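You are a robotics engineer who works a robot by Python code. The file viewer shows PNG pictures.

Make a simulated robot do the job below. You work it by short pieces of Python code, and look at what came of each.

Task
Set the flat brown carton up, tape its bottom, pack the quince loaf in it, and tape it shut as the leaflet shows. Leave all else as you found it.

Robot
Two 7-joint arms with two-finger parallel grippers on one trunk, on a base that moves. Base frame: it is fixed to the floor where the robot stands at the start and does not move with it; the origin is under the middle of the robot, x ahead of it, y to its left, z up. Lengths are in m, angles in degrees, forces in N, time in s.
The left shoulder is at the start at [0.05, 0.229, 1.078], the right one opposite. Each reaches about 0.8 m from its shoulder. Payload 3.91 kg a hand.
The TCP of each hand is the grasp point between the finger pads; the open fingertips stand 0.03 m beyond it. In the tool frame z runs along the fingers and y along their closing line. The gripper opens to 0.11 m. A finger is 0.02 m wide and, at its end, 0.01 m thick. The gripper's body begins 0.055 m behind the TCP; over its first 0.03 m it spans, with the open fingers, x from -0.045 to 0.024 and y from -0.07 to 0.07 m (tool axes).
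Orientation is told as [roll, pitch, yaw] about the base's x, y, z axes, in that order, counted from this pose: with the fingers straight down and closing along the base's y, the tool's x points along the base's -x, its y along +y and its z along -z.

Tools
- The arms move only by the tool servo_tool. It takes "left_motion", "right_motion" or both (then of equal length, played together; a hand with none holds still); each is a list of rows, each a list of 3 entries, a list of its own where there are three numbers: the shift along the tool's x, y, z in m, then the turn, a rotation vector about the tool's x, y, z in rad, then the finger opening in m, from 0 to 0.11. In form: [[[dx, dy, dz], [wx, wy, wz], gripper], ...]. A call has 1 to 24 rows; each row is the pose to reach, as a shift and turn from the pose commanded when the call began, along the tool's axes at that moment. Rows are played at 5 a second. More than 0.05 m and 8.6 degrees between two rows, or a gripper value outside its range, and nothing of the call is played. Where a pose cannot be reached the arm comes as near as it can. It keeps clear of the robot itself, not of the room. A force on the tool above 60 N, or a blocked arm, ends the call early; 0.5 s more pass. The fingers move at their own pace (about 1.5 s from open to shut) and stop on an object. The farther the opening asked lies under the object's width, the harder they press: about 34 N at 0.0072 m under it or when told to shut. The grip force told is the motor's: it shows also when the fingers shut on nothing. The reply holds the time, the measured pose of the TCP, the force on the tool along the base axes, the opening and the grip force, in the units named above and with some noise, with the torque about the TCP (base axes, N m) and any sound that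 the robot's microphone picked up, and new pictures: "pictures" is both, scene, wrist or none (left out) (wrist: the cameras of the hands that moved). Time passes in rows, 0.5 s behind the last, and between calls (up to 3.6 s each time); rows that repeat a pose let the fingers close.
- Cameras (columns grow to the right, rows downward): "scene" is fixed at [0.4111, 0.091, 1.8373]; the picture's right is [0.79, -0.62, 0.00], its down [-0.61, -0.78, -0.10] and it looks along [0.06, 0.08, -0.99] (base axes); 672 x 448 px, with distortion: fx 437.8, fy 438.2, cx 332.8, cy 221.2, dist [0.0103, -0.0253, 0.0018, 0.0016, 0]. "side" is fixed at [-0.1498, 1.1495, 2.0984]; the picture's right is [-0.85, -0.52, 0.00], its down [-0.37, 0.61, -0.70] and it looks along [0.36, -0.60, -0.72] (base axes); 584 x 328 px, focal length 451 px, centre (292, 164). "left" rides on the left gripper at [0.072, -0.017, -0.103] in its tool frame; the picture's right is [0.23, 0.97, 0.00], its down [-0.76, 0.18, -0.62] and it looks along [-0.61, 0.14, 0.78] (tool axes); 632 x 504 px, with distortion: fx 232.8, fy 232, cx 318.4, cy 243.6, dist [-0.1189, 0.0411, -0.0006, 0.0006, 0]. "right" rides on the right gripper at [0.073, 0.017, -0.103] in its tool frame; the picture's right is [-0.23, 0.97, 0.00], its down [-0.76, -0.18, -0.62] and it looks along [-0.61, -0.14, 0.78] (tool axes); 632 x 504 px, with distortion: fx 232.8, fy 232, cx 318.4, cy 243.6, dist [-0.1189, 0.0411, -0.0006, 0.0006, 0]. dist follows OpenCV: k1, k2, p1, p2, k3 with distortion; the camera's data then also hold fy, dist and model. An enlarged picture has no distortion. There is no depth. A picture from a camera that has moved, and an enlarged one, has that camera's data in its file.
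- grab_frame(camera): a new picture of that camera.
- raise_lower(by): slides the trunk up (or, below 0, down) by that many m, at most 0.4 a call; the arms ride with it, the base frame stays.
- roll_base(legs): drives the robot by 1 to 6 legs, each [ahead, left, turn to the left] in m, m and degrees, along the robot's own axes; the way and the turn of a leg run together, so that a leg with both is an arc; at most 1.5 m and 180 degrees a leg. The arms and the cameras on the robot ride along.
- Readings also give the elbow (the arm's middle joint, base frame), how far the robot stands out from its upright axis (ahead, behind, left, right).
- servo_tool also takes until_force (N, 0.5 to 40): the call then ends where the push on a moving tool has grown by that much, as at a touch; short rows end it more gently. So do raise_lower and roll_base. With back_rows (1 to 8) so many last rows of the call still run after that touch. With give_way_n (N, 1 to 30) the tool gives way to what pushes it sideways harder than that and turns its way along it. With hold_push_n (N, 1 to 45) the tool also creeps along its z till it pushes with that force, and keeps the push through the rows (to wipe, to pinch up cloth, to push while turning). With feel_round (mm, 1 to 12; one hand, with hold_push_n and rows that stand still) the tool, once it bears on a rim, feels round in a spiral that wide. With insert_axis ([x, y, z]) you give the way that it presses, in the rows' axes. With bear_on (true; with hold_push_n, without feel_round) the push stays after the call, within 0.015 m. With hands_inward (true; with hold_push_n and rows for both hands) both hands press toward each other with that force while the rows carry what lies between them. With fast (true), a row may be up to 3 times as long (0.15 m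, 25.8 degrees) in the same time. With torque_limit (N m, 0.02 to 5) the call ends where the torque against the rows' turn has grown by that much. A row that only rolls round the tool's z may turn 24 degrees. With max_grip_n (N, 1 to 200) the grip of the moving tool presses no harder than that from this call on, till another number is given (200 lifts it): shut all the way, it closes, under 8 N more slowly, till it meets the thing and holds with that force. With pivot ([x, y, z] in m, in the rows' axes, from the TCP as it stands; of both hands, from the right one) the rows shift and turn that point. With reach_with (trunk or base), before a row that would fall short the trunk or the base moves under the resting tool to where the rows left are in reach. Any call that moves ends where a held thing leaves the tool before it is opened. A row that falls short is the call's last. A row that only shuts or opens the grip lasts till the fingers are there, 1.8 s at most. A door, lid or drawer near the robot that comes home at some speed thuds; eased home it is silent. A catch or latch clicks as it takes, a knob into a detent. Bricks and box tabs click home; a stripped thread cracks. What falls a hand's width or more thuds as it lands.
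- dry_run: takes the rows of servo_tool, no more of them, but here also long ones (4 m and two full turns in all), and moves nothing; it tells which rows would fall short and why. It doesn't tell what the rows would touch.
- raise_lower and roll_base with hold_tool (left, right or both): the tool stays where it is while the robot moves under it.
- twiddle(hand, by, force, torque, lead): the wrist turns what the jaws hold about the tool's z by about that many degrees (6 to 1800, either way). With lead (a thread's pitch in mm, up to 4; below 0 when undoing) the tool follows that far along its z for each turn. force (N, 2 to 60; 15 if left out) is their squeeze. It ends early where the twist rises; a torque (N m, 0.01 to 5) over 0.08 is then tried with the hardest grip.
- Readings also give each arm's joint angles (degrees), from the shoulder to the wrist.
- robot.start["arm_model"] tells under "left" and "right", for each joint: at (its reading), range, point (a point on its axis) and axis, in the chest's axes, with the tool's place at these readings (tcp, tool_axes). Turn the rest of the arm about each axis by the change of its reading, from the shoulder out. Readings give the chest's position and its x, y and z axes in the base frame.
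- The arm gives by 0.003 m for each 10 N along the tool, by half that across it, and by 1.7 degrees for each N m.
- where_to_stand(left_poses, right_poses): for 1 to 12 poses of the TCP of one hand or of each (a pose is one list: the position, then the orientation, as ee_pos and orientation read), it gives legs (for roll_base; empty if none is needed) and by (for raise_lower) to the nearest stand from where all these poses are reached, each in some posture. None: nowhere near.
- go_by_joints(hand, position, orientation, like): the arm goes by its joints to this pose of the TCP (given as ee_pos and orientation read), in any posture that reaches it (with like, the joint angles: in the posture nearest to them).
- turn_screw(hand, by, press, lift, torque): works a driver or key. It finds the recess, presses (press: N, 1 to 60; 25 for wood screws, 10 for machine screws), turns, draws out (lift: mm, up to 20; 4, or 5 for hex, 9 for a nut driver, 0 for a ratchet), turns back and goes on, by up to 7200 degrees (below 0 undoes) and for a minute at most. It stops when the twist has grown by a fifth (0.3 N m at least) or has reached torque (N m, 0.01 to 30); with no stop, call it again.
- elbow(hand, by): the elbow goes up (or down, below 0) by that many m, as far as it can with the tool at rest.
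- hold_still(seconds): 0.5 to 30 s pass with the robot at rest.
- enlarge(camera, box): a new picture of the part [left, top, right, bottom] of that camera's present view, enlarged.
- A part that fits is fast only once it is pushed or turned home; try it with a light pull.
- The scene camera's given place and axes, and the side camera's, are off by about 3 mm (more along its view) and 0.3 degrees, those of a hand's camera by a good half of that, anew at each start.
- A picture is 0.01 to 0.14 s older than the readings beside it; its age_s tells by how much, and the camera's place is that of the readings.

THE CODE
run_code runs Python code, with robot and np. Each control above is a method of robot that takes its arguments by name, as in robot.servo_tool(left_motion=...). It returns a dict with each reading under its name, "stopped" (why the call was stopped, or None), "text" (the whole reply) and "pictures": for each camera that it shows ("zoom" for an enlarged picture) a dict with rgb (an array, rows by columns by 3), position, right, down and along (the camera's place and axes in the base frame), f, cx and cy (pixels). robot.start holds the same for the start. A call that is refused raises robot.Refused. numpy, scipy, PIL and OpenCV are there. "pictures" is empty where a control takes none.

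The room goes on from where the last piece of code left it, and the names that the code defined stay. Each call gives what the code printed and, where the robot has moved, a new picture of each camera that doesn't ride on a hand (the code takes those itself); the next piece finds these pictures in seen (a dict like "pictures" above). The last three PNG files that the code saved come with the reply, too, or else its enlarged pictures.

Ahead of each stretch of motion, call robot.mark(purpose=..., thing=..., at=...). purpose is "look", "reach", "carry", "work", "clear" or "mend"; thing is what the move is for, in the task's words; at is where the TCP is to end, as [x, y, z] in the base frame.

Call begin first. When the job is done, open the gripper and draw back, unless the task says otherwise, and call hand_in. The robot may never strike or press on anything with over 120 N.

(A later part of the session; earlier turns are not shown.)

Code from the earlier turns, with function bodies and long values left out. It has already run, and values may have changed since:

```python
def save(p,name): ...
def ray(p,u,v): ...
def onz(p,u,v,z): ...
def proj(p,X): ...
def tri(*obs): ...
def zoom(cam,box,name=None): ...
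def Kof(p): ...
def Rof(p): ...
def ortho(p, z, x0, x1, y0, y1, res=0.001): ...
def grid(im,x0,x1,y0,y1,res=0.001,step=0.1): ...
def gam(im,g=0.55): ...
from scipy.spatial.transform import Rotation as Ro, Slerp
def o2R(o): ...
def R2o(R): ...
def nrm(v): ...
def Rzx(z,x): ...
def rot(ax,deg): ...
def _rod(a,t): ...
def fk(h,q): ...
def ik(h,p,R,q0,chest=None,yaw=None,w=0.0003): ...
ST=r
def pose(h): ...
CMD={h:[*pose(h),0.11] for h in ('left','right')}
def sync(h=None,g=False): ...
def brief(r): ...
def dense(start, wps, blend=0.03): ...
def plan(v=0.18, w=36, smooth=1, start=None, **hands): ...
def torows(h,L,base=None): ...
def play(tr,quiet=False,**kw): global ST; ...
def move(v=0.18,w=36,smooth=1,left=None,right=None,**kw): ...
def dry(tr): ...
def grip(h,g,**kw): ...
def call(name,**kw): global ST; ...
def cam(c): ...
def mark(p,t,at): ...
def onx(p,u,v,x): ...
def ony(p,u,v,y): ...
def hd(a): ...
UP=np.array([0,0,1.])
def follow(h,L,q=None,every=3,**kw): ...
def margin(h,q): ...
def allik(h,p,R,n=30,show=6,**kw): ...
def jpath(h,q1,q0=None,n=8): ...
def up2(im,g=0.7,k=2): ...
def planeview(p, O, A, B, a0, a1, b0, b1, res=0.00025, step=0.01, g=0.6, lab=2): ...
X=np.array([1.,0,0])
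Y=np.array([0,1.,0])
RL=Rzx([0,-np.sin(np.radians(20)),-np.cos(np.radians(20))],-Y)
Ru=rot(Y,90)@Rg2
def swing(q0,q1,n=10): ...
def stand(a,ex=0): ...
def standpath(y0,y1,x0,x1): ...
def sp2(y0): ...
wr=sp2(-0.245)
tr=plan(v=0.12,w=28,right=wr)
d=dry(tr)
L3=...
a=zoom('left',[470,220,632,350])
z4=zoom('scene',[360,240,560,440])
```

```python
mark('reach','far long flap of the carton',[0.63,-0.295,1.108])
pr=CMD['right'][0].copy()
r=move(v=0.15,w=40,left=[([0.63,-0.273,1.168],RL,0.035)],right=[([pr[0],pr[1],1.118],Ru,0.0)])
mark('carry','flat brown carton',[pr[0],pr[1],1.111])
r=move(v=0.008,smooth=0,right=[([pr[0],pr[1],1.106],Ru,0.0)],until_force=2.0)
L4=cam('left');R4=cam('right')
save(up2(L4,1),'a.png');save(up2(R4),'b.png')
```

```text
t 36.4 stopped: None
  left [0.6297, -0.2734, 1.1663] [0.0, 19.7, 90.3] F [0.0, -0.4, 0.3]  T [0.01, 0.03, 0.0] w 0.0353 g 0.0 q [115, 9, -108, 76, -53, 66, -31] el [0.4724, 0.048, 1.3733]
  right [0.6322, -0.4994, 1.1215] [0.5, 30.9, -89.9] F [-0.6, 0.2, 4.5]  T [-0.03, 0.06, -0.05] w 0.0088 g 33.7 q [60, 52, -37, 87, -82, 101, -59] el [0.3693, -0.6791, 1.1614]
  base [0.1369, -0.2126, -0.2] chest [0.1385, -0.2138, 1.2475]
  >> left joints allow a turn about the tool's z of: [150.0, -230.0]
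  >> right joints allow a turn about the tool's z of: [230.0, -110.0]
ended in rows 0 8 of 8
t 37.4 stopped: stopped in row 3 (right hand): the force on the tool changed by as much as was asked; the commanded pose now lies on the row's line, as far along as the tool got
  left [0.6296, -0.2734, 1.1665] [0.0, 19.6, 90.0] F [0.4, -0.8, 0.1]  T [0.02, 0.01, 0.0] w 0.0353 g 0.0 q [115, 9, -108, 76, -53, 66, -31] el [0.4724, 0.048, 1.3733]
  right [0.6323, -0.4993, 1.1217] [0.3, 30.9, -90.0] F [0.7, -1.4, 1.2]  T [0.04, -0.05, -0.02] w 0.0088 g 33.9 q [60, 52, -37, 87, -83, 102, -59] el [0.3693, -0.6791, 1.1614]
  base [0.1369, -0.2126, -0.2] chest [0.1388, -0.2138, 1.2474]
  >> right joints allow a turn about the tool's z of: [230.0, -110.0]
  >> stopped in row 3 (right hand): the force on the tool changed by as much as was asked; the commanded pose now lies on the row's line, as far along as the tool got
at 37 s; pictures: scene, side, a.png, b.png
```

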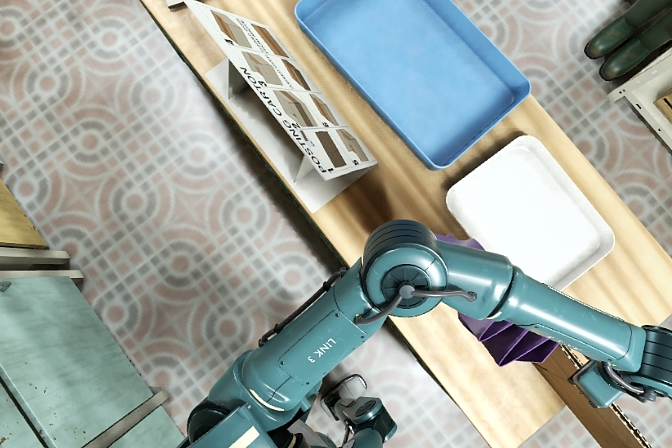

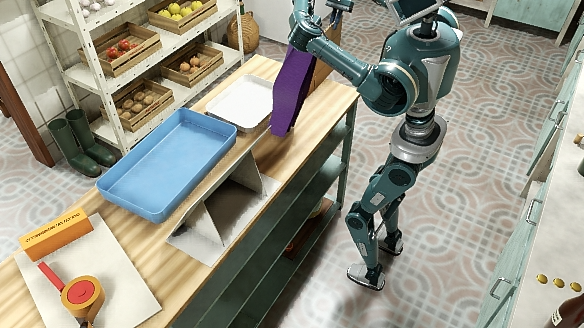

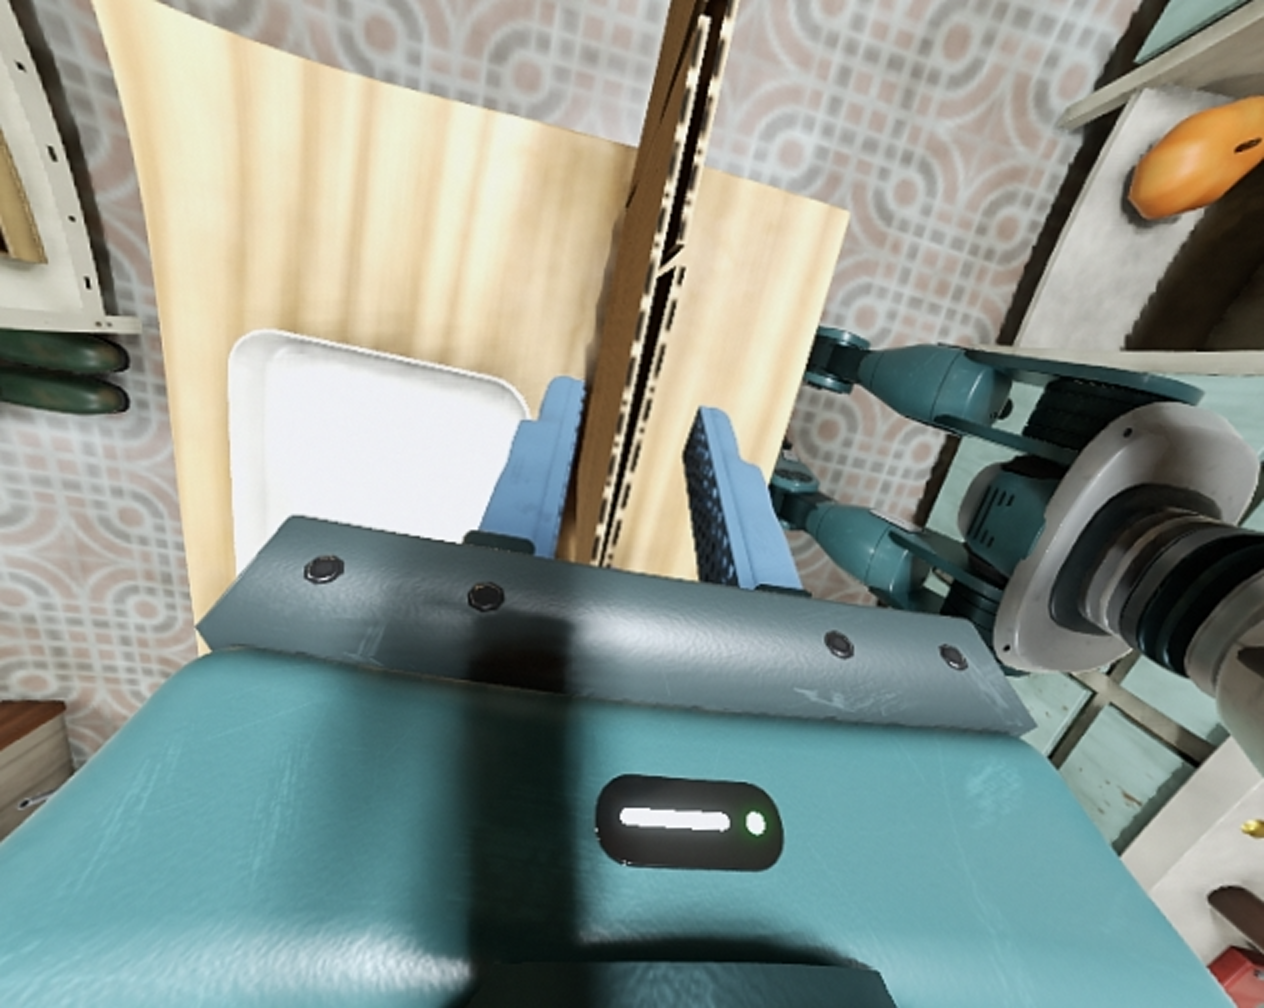

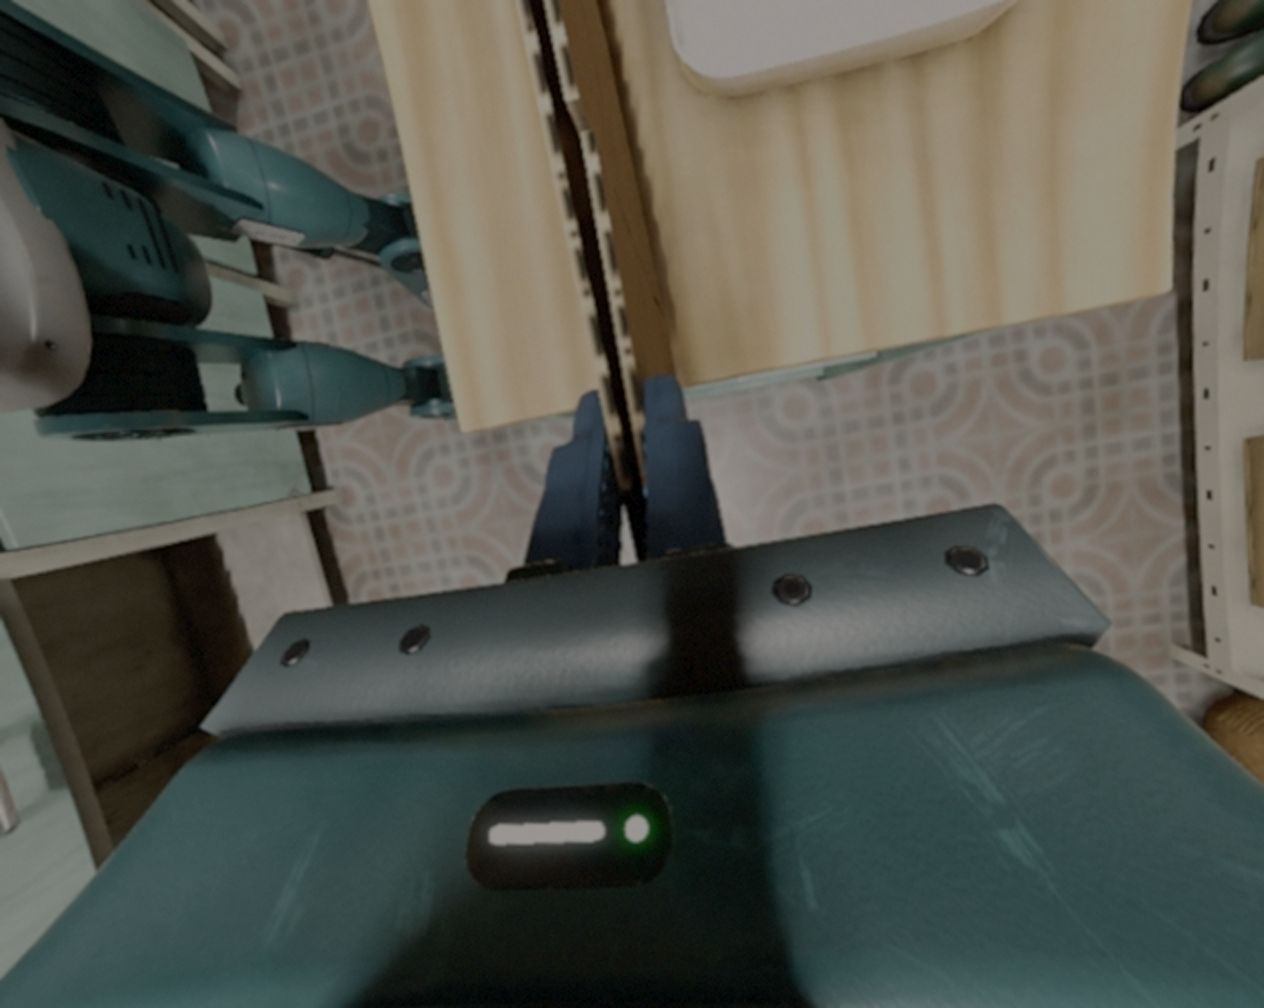

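```python
zl=zoom('left',[200,0,560,290])
save(planeview(zl,[0,0,1.123],-Y,X,0.15,0.45,0.59,0.68,res=0.00025,g=1),'a.png')
print(tri((L4,705/2,15/2),(R4,578/2,100/2)))
print(onz(L4,850/2,210/2,0.85),onz(R4,462/2,432/2,0.85),tri((L4,850/2,210/2),(R4,462/2,432/2)))
```

```text
(array([ 0.6349, -0.4037,  1.1245]), [0.0007, 0.0007])
[ 0.4495 -0.4592  0.85  ] [ 0.4456 -0.4607  0.85  ] (array([ 0.4467, -0.4604,  0.8482]), [0.0018, 0.0018])
at 37 s; pictures: a.png
```

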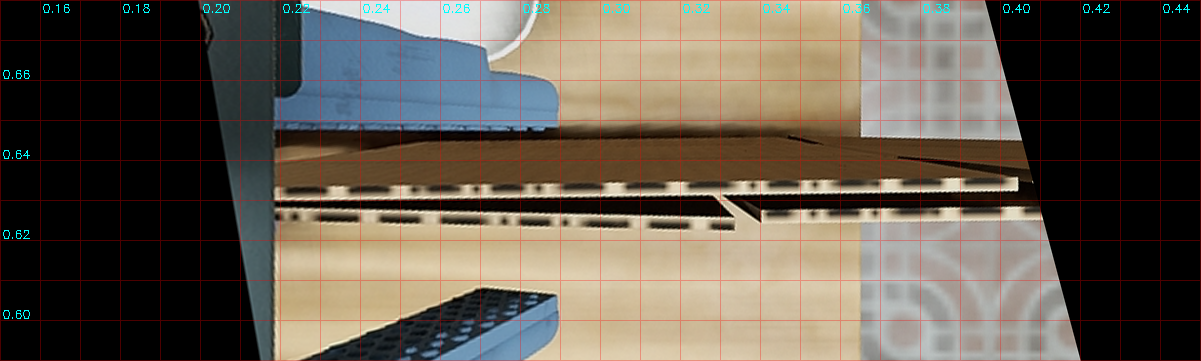

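```python
mark('work','flaps of the carton',[0.665,-0.29,1.1125])
RL10=rot(Y,10)@RL
tr=plan(v=0.05,w=20,left=[([0.630,-0.290,1.122],RL,0.025),([0.665,-0.292,1.1135],RL10,0.025)]); dry(tr)
r=play(tr,pictures='wrist')
L5=r['pictures']['left'];R5=cam('right')
save(up2(L5,1),'a.png');save(up2(R5),'b.png')
```

```text
10 rows; every row is in reach
t 39.8 stopped: None
  left [0.6632, -0.2927, 1.1126] [10.9, 19.7, 93.4] F [-4.6, 0.4, 3.3]  T [-0.04, 0.03, -0.06] w 0.0248 g 2.4 q [103, 0, -107, 53, -49, 76, -41] el [0.4909, -0.0079, 1.3124]
  right [0.6333, -0.4983, 1.1217] [0.7, 30.4, -91.4] F [5.5, -0.4, -0.9]  T [-0.35, -0.21, -0.9] w 0.0091 g 33.2 q [60, 52, -37, 88, -83, 101, -57] el [0.3693, -0.6791, 1.1614]
  base [0.1369, -0.2126, -0.2] chest [0.1388, -0.2136, 1.2475]
  >> left joints allow a turn about the tool's z of: [130.0, -230.0]
at 40 s; pictures: scene, side, a.png, b.png
```

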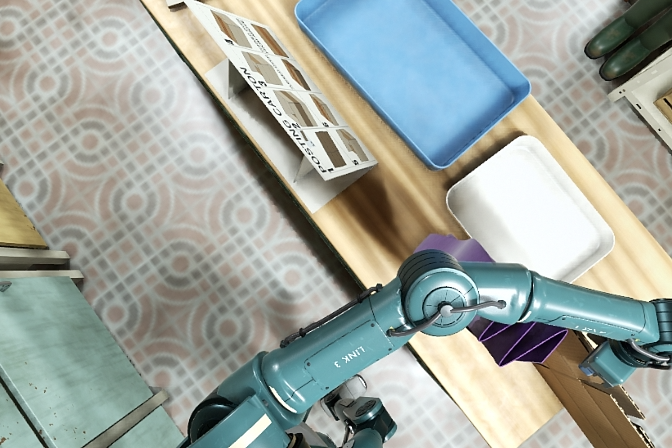

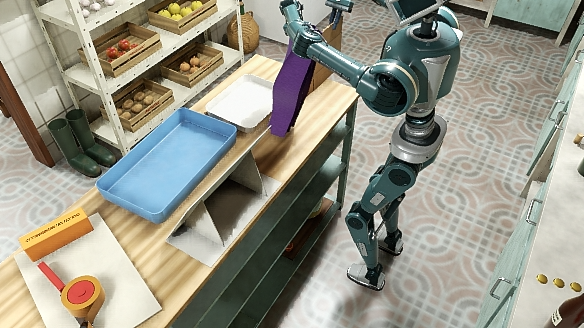

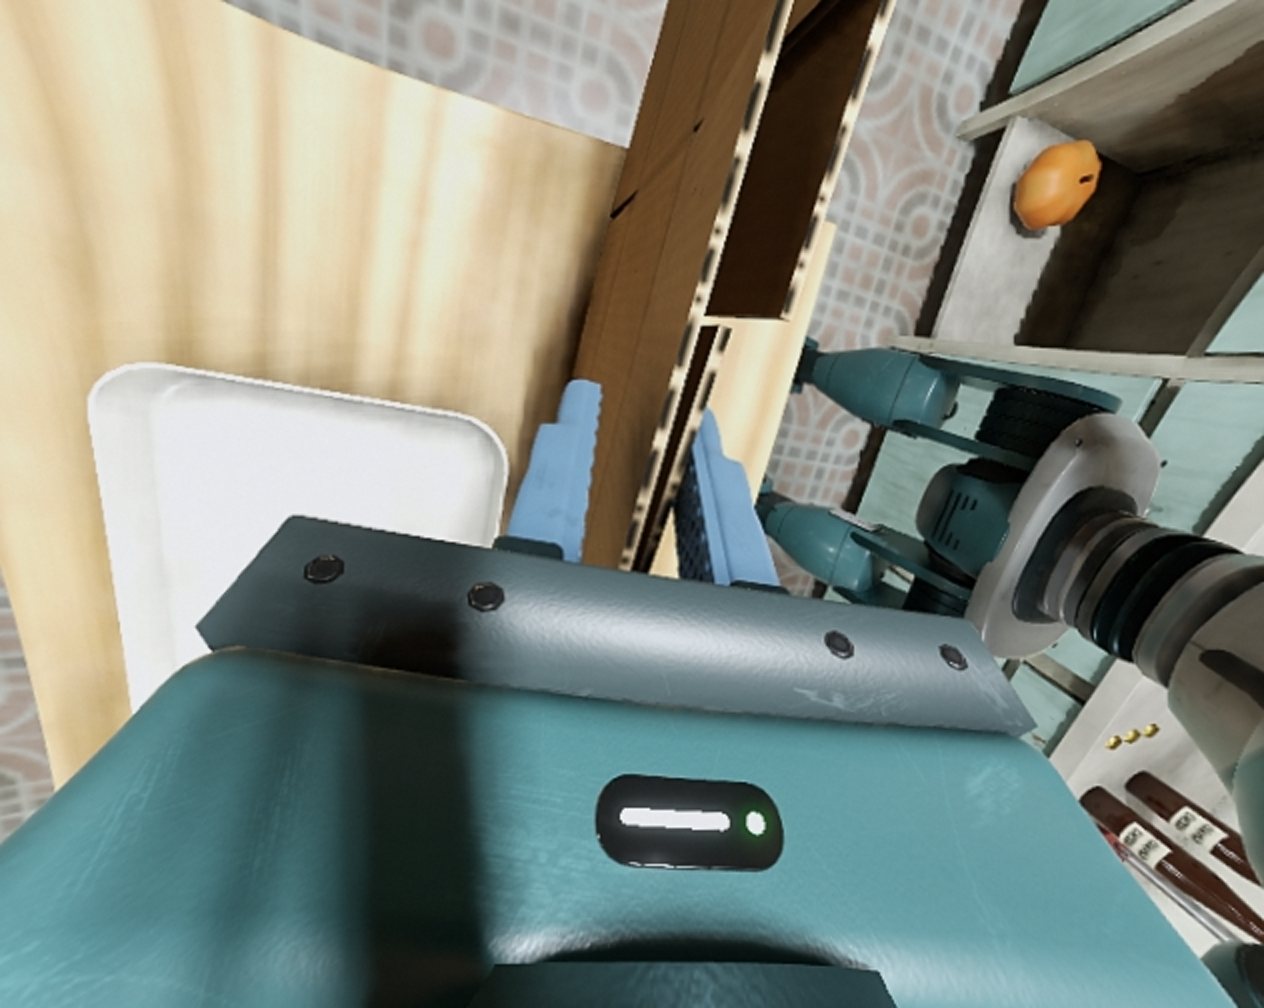

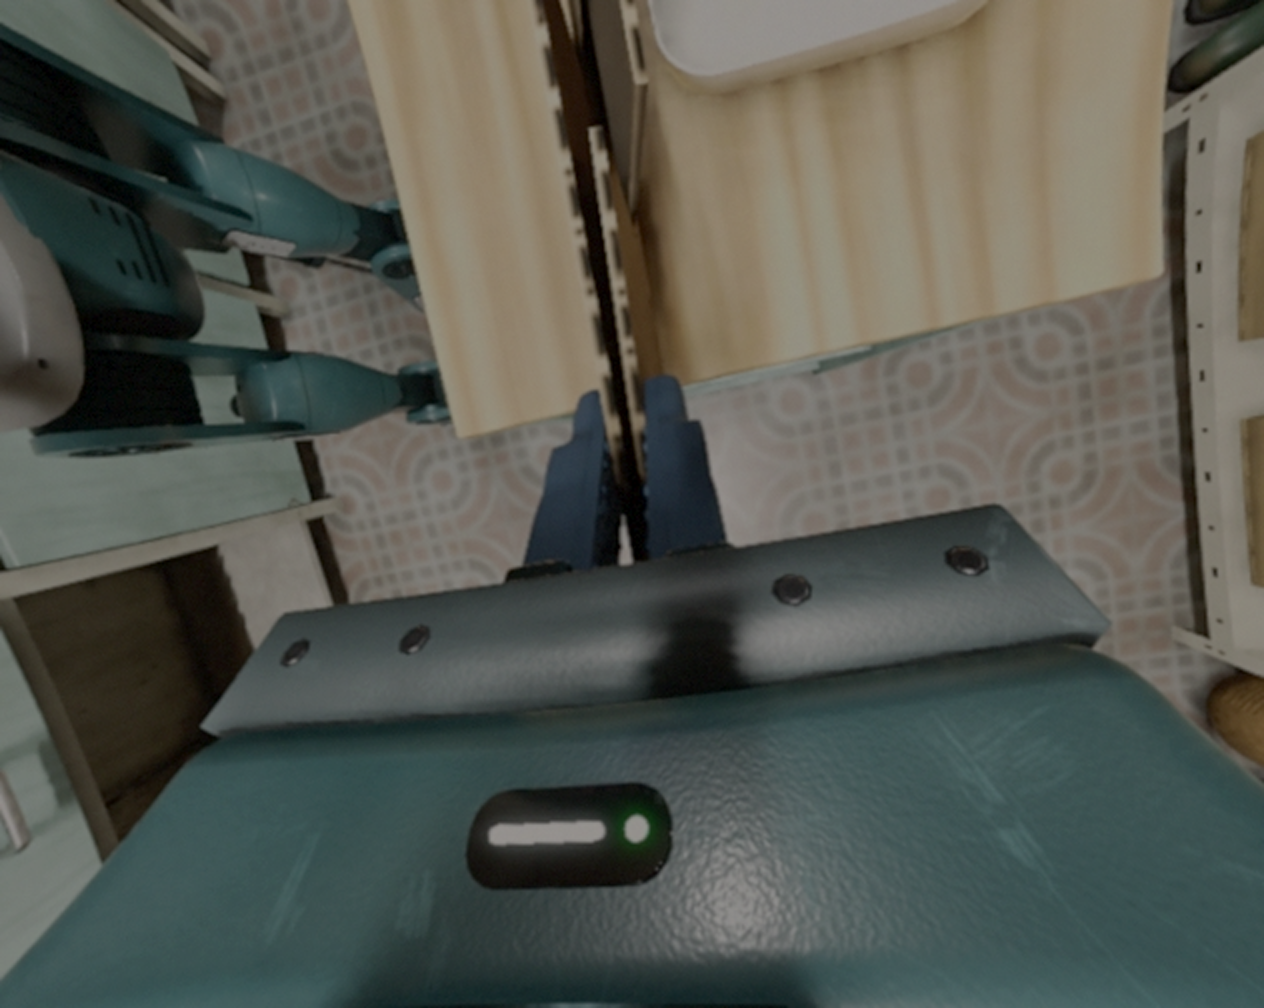

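```python
zl=zoom('left',[200,0,560,300])
save(planeview(zl,[0,0,1.123],-Y,X,0.2,0.45,0.60,0.71,res=0.00025,g=1),'a.png')
p,R=pose('left')
# finger profile from the picture, on the finger's camera-side face (tool x=+0.01)
def ontool(pic,u,v,p,R,ax=0,val=0.01):
    o,d=ray(pic,u,v); o=R.T@(o-p); d=R.T@d; return o+d*(val-o[ax])/d[ax]
for uv in [(598,384),(570,382),(558,424),(541,424),(510,535),(582,560),(708,410),(722,455),(742,463),(783,587)]: print(uv,ontool(L5,uv[0]/2,uv[1]/2,p,R))
print(R, onz(L5,783/2,318/2,1.1245))
print(R.T@(onz(L5,783/2,318/2,1.1245)-p))
```

```text
(598, 384) [ 0.01   -0.0146  0.0247]
(570, 382) [ 0.01   -0.0229  0.0223]
(558, 424) [ 0.01   -0.0232 -0.0023]
(541, 424) [ 0.01   -0.0273 -0.0038]
(510, 535) [ 0.01   -0.0266 -0.0436]
(582, 560) [ 0.01   -0.0128 -0.0468]
(708, 410) [0.01   0.0202 0.0228]
(722, 455) [ 0.01    0.021  -0.0017]
(742, 463) [ 0.01    0.0264 -0.0037]
(783, 587) [ 0.01    0.0273 -0.0459]
[[ 0.0558 -0.984  -0.1691]
 [-0.9398  0.0054 -0.3416]
 [ 0.3371  0.178  -0.9245]] [ 0.6386 -0.3389  1.1245]
[0.0461 0.0261 0.009 ]
at 40 s; pictures: a.png
```

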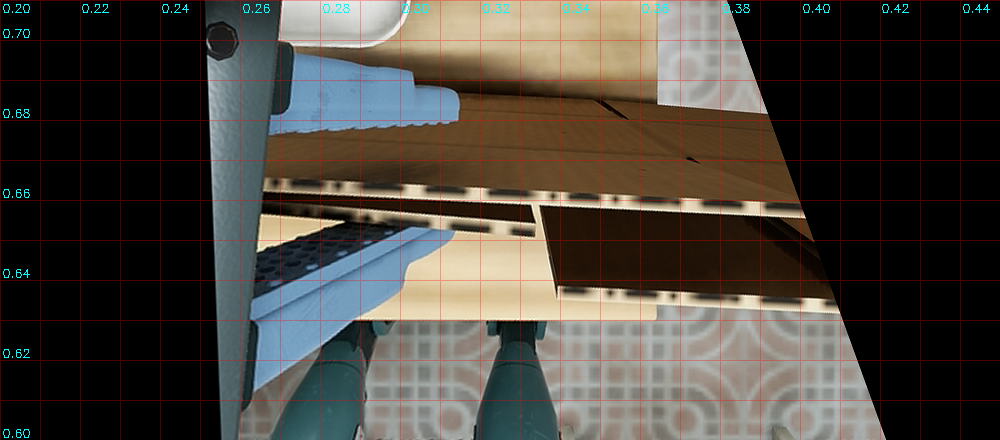

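```python
mark('reach','far long flap of the carton',[0.669,-0.362,1.119])
tr=plan(v=0.03,w=20,left=[([0.672,-0.312,1.120],RL10,0.025),([0.671,-0.335,1.120],RL10,0.025),([0.669,-0.362,1.120],RL10,0.025)]); dry(tr)
r=play(tr,pictures='wrist',until_force=9)
L5=r['pictures']['left'];R5=cam('right')
save(np.hstack([L5['rgb'],gam(R5['rgb'],0.7)]),'a.png')
```

```text
14 rows; every row is in reach
ended in rows 0 14 of 14
t 42.6 stopped: stopped in row 11 (left hand): the force on the tool changed by as much as was asked; the commanded pose now lies on the row's line, as far along as the tool got
  left [0.6696, -0.3354, 1.1193] [11.3, 19.2, 93.5] F [-3.6, -1.4, 1.0]  T [-0.03, 0.13, 0.02] w 0.0249 g 1.4 q [101, -12, -106, 37, -48, 81, -44] el [0.4819, -0.0672, 1.2947]
  right [0.634, -0.5013, 1.1213] [0.4, 29.9, -92.6] F [3.4, 1.9, -0.2]  T [-0.11, -0.01, -0.42] w 0.0092 g 33.9 q [60, 52, -38, 88, -84, 100, -57] el [0.3676, -0.6812, 1.1619]
  base [0.1369, -0.2127, -0.2] chest [0.1384, -0.2135, 1.2478]
  >> left joints allow a turn about the tool's z of: [130.0, -230.0]
  >> stopped in row 11 (left hand): the force on the tool changed by as much as was asked; the commanded pose now lies on the row's line, as far along as the tool got
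at 43 s; pictures: scene, side, a.png
```

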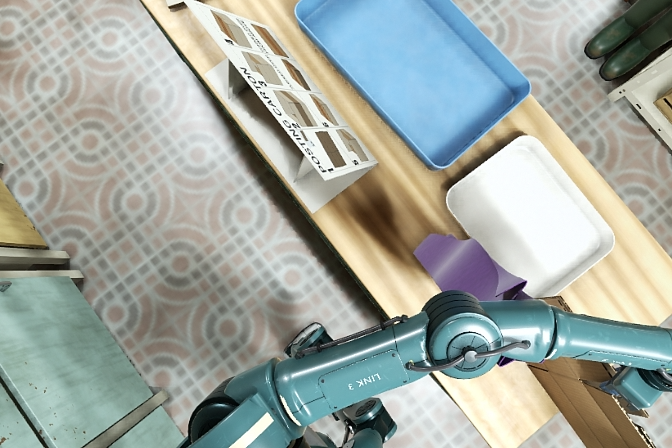

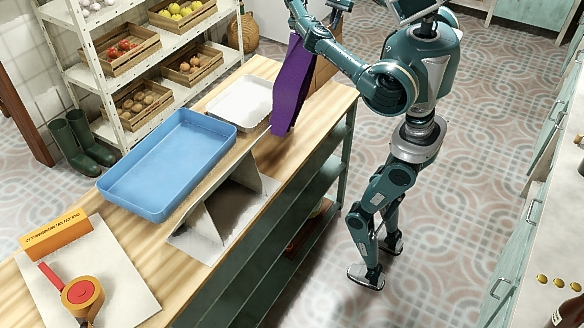

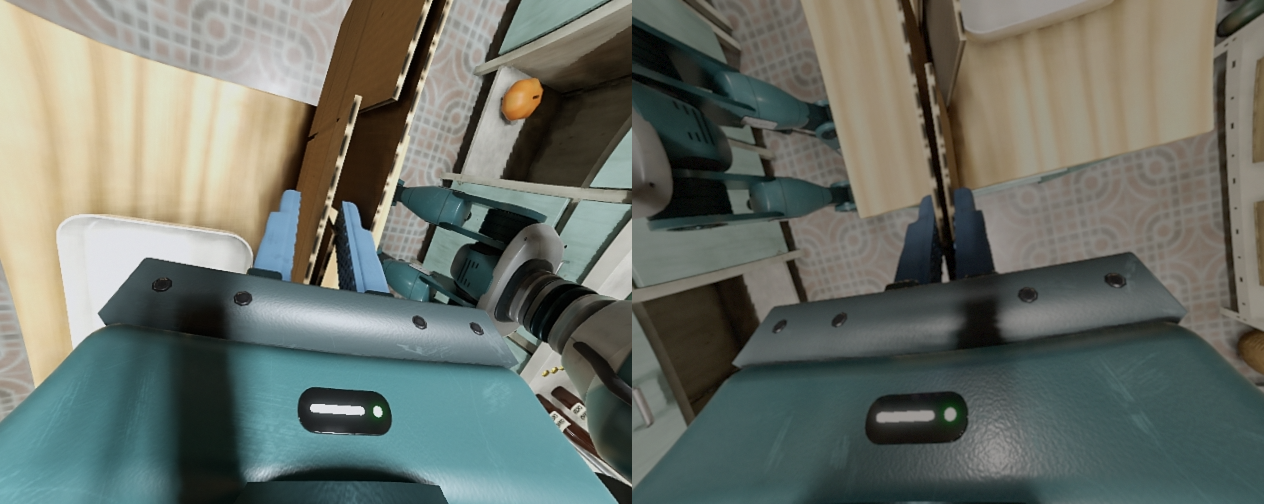

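```python
zl=zoom('left',[260,150,420,300]); save(up2(zl,1),'a.png')
print(r['text'])
```

```text
time: 42.6
left_ee_pos: [0.6696, -0.3354, 1.1193]
left_orientation: [11.3, 19.2, 93.5]
left_ft_force: [-3.6, -1.4, 1.0]
left_ft_torque: [-0.03, 0.13, 0.02]
left_width: 0.0249
left_grip_force: 1.4
left_joint angles: [100.8, -11.5, -105.6, 37.2, -48.2, 81.1, -43.7]
left_elbow: [0.4819, -0.0672, 1.2947]
right_ee_pos: [0.634, -0.5013, 1.1213]
right_orientation: [0.4, 29.9, -92.6]
right_ft_force: [3.4, 1.9, -0.2]
right_ft_torque: [-0.11, -0.01, -0.42]
right_width: 0.0092
right_grip_force: 33.9
right_joint angles: [60.1, 52.3, -37.5, 87.6, -83.8, 100.5, -56.6]
right_elbow: [0.3676, -0.6812, 1.1619]
left joints allow a turn about the tool's z of: [130.0, -230.0]
trunk travel left (down, up): [-0.468, 0.035]
robot x, y, heading: [0.1369, -0.2127, -0.2]
stands out: [0.618, 0.295, 0.295, 0.537]
chest position: [0.1384, -0.2135, 1.2478]
chest axes: [[1.0, -0.0016, 0.0001], [0.0016, 1.0, 0.0], [-0.0001, 0.0, 1.0]]
stopped in row 11 (left hand): the force on the tool changed by as much as was asked; the commanded pose now lies on the row's line, as far along as the tool got
at 43 s; pictures: a.png
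```

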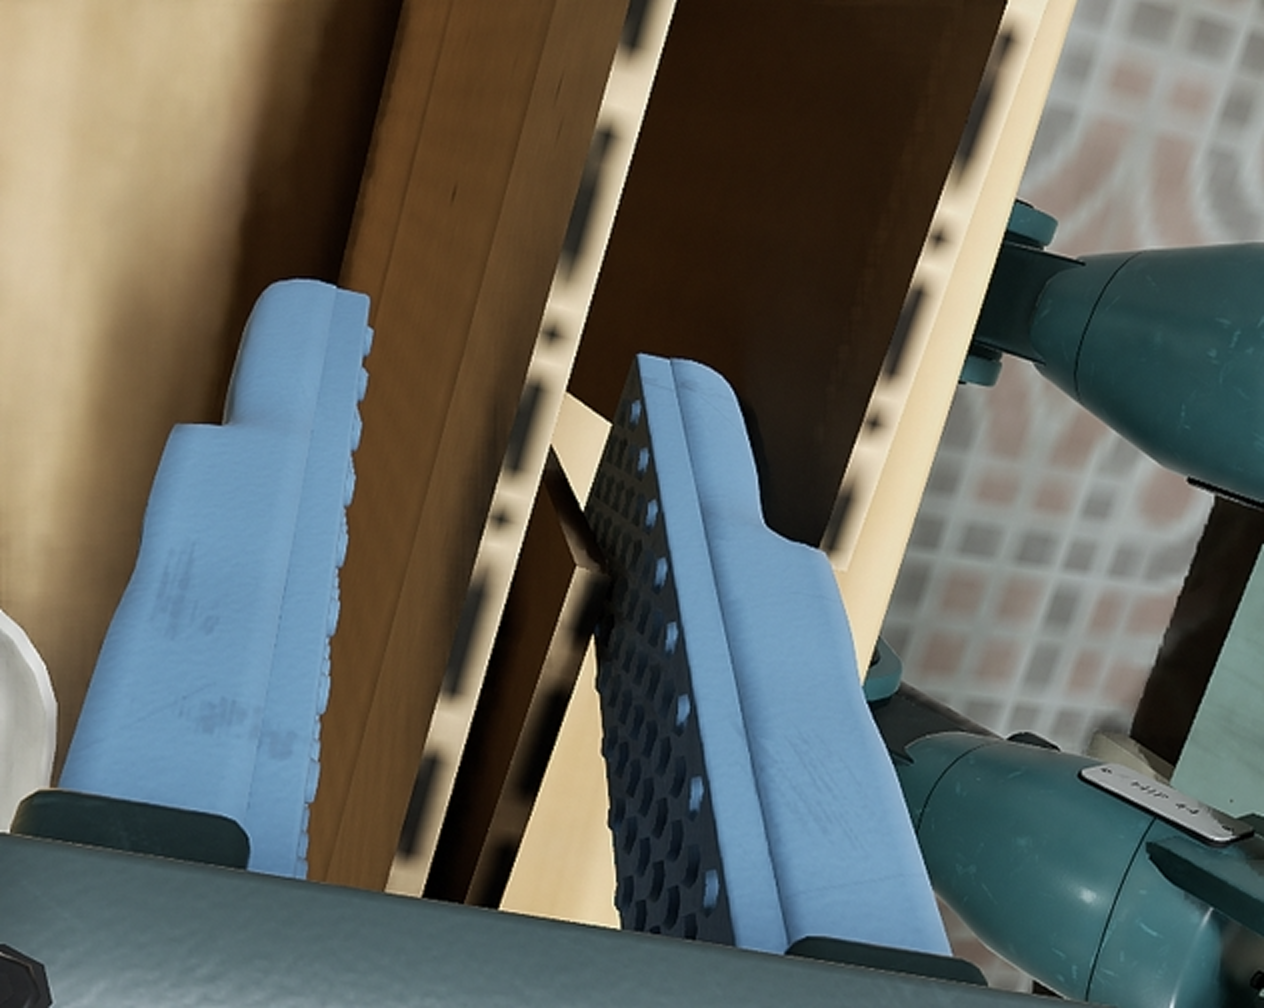

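```python
RLb=Rzx([0,-np.sin(np.radians(25)),-np.cos(np.radians(25))],-Y); RLb10=rot(Y,10)@RLb
tr=plan(v=0.025,w=15,left=[([0.673,-0.336,1.124],rot(Y,11)@RL,0.025),([0.671,-0.358,1.123],RLb10,0.025)]); dry(tr)
r=play(tr,pictures='wrist',until_force=8)
L5=r['pictures']['left'];R5=cam('right')
save(np.hstack([L5['rgb'],gam(R5['rgb'],0.7)]),'a.png')
zl=zoom('left',[260,130,440,300]); save(zl,'b.png')
```

```text
7 rows; every row is in reach
ended in rows 0 7 of 7
t 44.2 stopped: stopped in row 6 (left hand): the force on the tool changed by as much as was asked; the commanded pose now lies on the row's line, as far along as the tool got
  left [0.6721, -0.3431, 1.1222] [11.3, 21.3, 94.4] F [-1.3, -2.3, 1.6]  T [-0.06, 0.04, 0.07] w 0.0244 g 1.0 q [100, -12, -105, 36, -48, 80, -43] el [0.4826, -0.0683, 1.2992]
  right [0.6357, -0.5025, 1.1222] [0.5, 29.9, -93.5] F [-0.1, 3.4, -1.7]  T [-0.01, 0.03, -0.25] w 0.0091 g 34.1 q [60, 52, -37, 88, -84, 100, -56] el [0.3648, -0.681, 1.1604]
  base [0.1369, -0.2126, -0.2] chest [0.1385, -0.2134, 1.2478]
  >> left joints allow a turn about the tool's z of: [130.0, -230.0]
  >> stopped in row 6 (left hand): the force on the tool changed by as much as was asked; the commanded pose now lies on the row's line, as far along as the tool got
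at 44 s; pictures: scene, side, a.png, b.png
```

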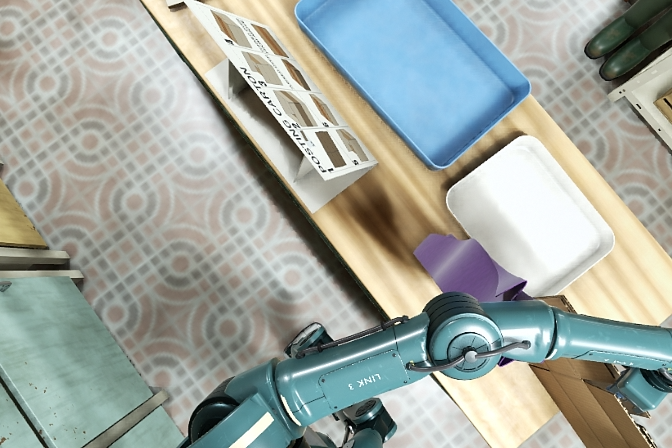

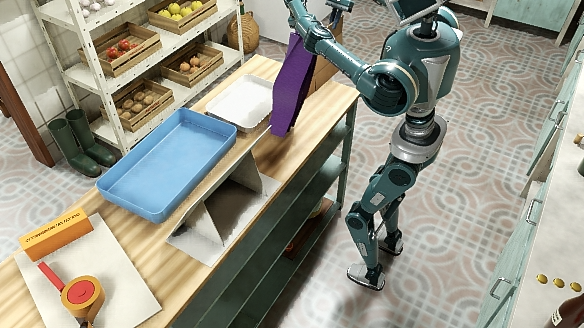

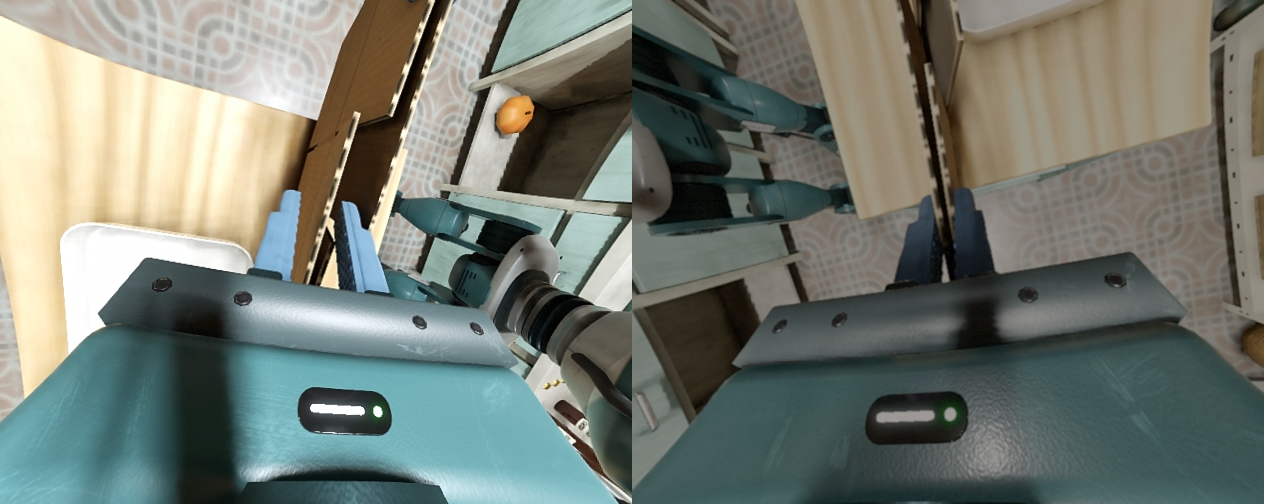

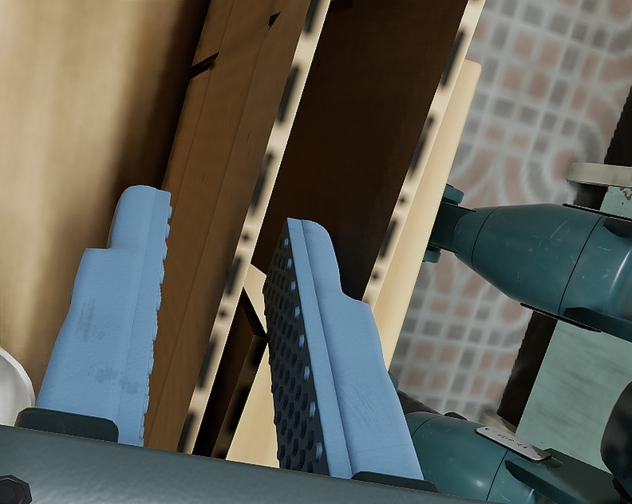

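```python
Rr=rot(Y,-6)@Ru
tr=plan(v=0.025,w=12,left=[([0.671,-0.342,1.123],None,0.025),([0.670,-0.360,1.122],RLb10,0.025)],right=[([0.624,-0.5005,1.1215],Rr,0),(None,None,0)]); dry(tr)
r=play(tr,pictures='wrist',until_force=14)
L5=r['pictures']['left'];R5=r['pictures']['right']
save(np.hstack([L5['rgb'],gam(R5['rgb'],0.7)]),'a.png')
zl=zoom('left',[260,130,440,300]); save(zl,'b.png')
```

```text
8 rows; every row is in reach
!! off right 0.0065 4.2
ended in rows 0 8 of 8
t 46.2 stopped: None
  left [0.6695, -0.3579, 1.1214] [10.9, 24.3, 94.4] F [-2.0, 1.3, 0.7]  T [-0.01, -0.03, -0.01] w 0.0244 g 1.1 q [100, -12, -103, 37, -48, 77, -43] el [0.4867, -0.0688, 1.2944]
  right [0.6273, -0.5061, 1.1217] [7.3, 29.5, -90.3] F [2.3, -2.1, -0.7]  T [-0.1, 0.04, -0.3] w 0.0091 g 34.9 q [56, 56, -35, 94, -85, 95, -57] el [0.3483, -0.6944, 1.1602]
  base [0.1369, -0.2127, -0.2] chest [0.1385, -0.2135, 1.2478]
  >> left joints allow a turn about the tool's z of: [130.0, -230.0]
  >> right joints allow a turn about the tool's z of: [230.0, -110.0]
at 46 s; pictures: scene, side, a.png, b.png
```

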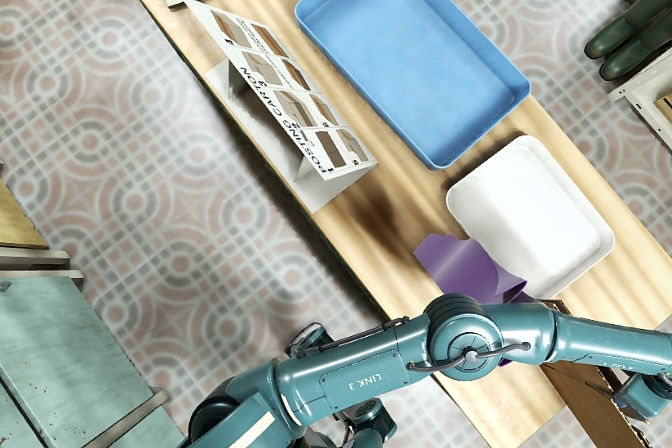

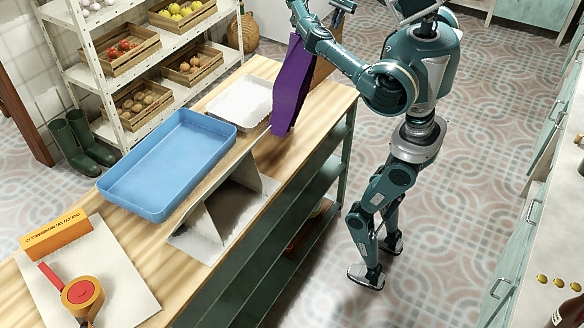

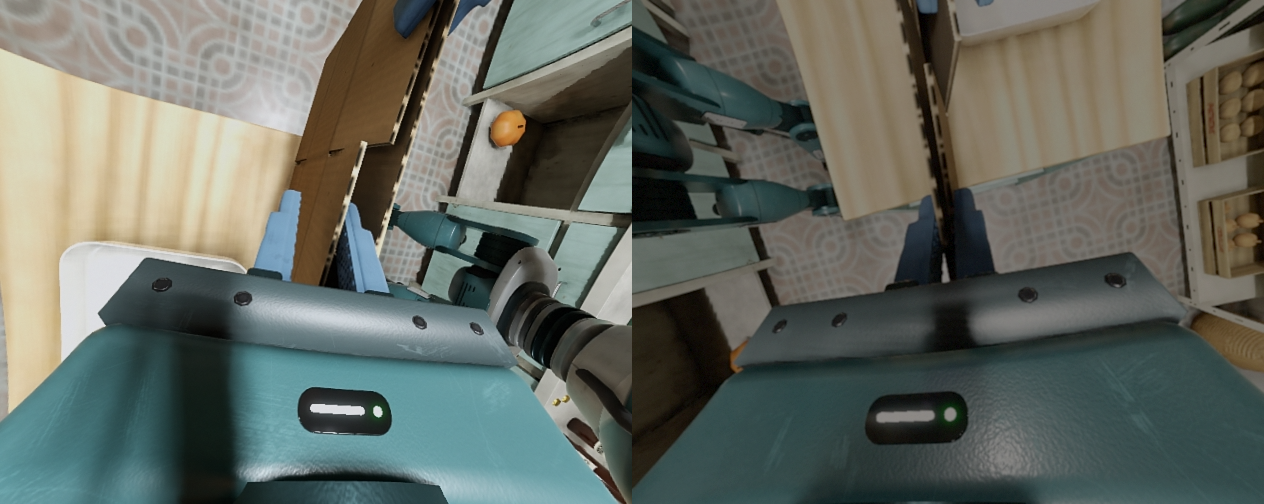

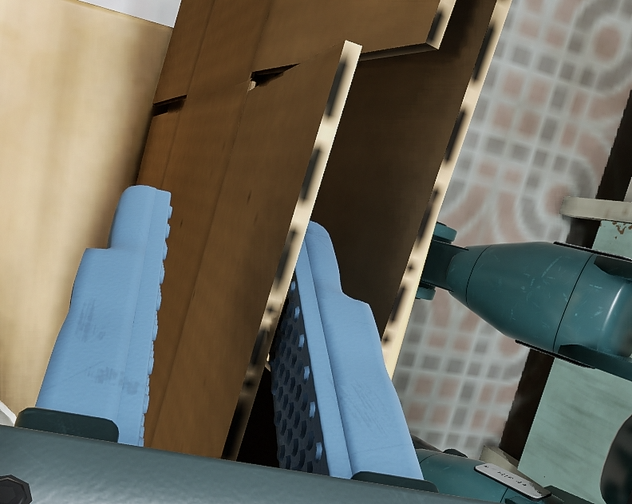

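```python
def play(tr,quiet=False,**kw):
    global ST
    n=len(next(iter(tr.values()))); nc=int(np.ceil(n/24)); cuts=np.linspace(0,n,nc+1).round().astype(int)
    for a,b in zip(cuts[:-1],cuts[1:]):
        k2=dict(kw)
        if b<n: k2.pop('pictures',None)
        r=robot.servo_tool(**{h+'_motion':torows(h,L[a:b]) for h,L in tr.items()},**k2); ST=r
        bad=False
        for h,L in tr.items():
            CMD[h]=list(L[b-1]); p,R=pose(h)
            e=np.linalg.norm(p-CMD[h][0]); ea=np.degrees(Ro.from_matrix(R@CMD[h][1].T).magnitude())
            if any(k in kw for k in ('hold_push_n','give_way_n')): sync(h)
            elif not r['stopped'] and (e>0.008 or ea>4): print('!! off',h,round(e,4),round(ea,1)); bad=True
        if r['stopped']: sync()
        if r['stopped'] or bad: print('ended in rows',a,b,'of',n); break
    if not quiet: brief(r)
    return r
for uv,z in [((353,42),1.12),((252,82),1.04),((185,102),0.936),((155,108),0.85),((436,47),1.12),((392,365),1.124)]: print(onz(zl,*uv,z))
p,R=pose('left'); print(R.T@(onz(zl,353,42,1.12)-p),R.T@(onz(zl,252,82,1.04)-p))
```

```text
[ 0.6549 -0.4109  1.12  ]
[ 0.6491 -0.4119  1.04  ]
[ 0.6473 -0.4124  0.936 ]
[ 0.6466 -0.4142  0.85  ]
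[ 0.6378 -0.4144  1.12  ]
[ 0.6306 -0.3516  1.124 ]
[0.0466 0.014  0.0257] [0.0141 0.006  0.0986]
at 46 s; pictures: none, as the robot has not moved
```

```python
sync()
mark('reach','far long flap of the carton',[0.655,-0.364,1.116])
r=move(v=0.03,w=15,left=[([0.6585,-0.364,1.116],rot(Y,5)@RLb,0.008,0.6),([0.655,-0.364,1.116],None,0.0,0.4)],quiet=True)
r=move(right=[(CMD['right'][0]+[-0.004,-0.002,0],None,0.03,0.5)],smooth=0,pictures='wrist')
L5=cam('left');R5=r['pictures']['right']
save(np.hstack([L5['rgb'],gam(R5['rgb'],0.7)]),'a.png')
```

```text
t 48.7 stopped: None
  left [0.6566, -0.364, 1.117] [5.3, 25.4, 92.1] F [-1.0, 0.4, 1.9]  T [-0.09, -0.08, -0.13] w 0.0027 g 33.9 q [102, -8, -105, 51, -51, 67, -38] el [0.4892, -0.0445, 1.3075]
  right [0.6211, -0.5069, 1.1213] [7.4, 29.7, -89.7] F [0.8, 0.7, 0.0]  T [0.03, 0.0, 0.0] w 0.0298 g 1.0 q [56, 57, -35, 95, -84, 95, -57] el [0.3438, -0.7004, 1.1619]
  base [0.1369, -0.2126, -0.2] chest [0.1382, -0.2134, 1.2478]
  >> right joints allow a turn about the tool's z of: [230.0, -110.0]
at 49 s; pictures: scene, side, a.png
```

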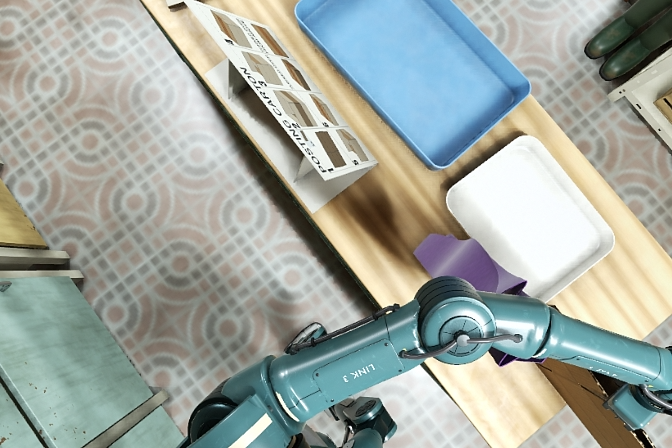

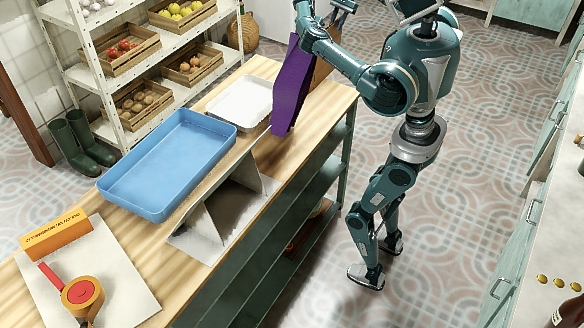

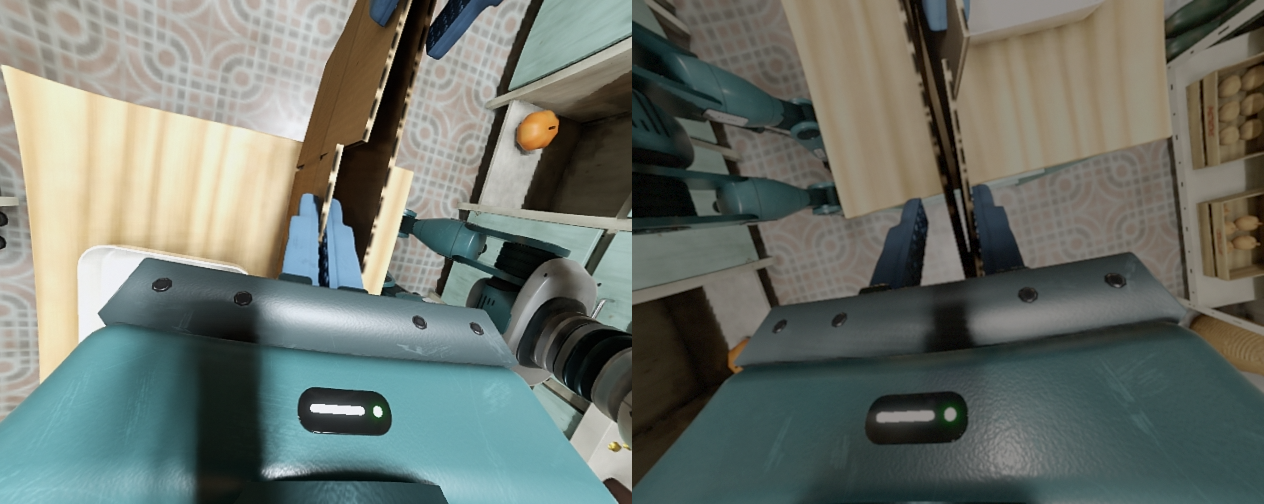

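```python
CR=np.array([0.645,-0.409,0])
Rp=Rzx([0,np.sin(np.radians(12)),-np.cos(np.radians(12))],Y)
def pushpose(th,s=0.12,g=0.09,z=1.09):
    t=np.radians(th); C=CR+s*np.array([-np.sin(t),-np.cos(t),0])+0.002*np.array([np.cos(t),-np.sin(t),0])
    return (C-[g/2,0.016,0]+[0,0,z],Rp,g)
PL=np.array([0.645,-0.361,1.117])
mark('work','carton, opening it into a tube',pushpose(108)[0])
wr=[([0.620,-0.53,1.115],rot(X,-8)@Ru,0.05),(*pushpose(0),0.6)]+[pushpose(t) for t in (15,30,45,60)]
wl=[(PL,RLb,0)]*len(wr)
tr=plan(v=0.07,w=25,left=wl,right=wr); d=dry(tr)
if 'every row' in d['text']:
    r=play(tr,pictures='wrist')
    L5=r['pictures']['left'];R5=r['pictures']['right']
    save(np.hstack([L5['rgb'],gam(R5['rgb'],0.7)]),'a.png')
```

```text
15 rows; every row is in reach
t 52.1 stopped: None
  left [0.6448, -0.3594, 1.1219] [-0.1, 24.8, 87.7] F [-3.3, 7.1, 12.0]  T [0.23, 0.24, -1.36] w 0.0105 g 34.7 q [105, -4, -106, 60, -54, 63, -36] el [0.4878, -0.0277, 1.3213]
  right [0.4953, -0.4925, 1.0909] [0.6, 11.3, -91.0] F [2.5, -12.3, 1.8]  T [-0.28, -0.16, -0.57] w 0.0904 g 1.8 q [53, 70, -41, 124, -86, 99, -39] el [0.2902, -0.7291, 1.1877]
  base [0.1369, -0.2127, -0.2] chest [0.1371, -0.2137, 1.2496]
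  >> left joints allow a turn about the tool's z of: [140.0, -230.0]
  >> right joints allow a turn about the tool's z of: [210.0, -130.0]
at 52 s; pictures: scene, side, a.png
```

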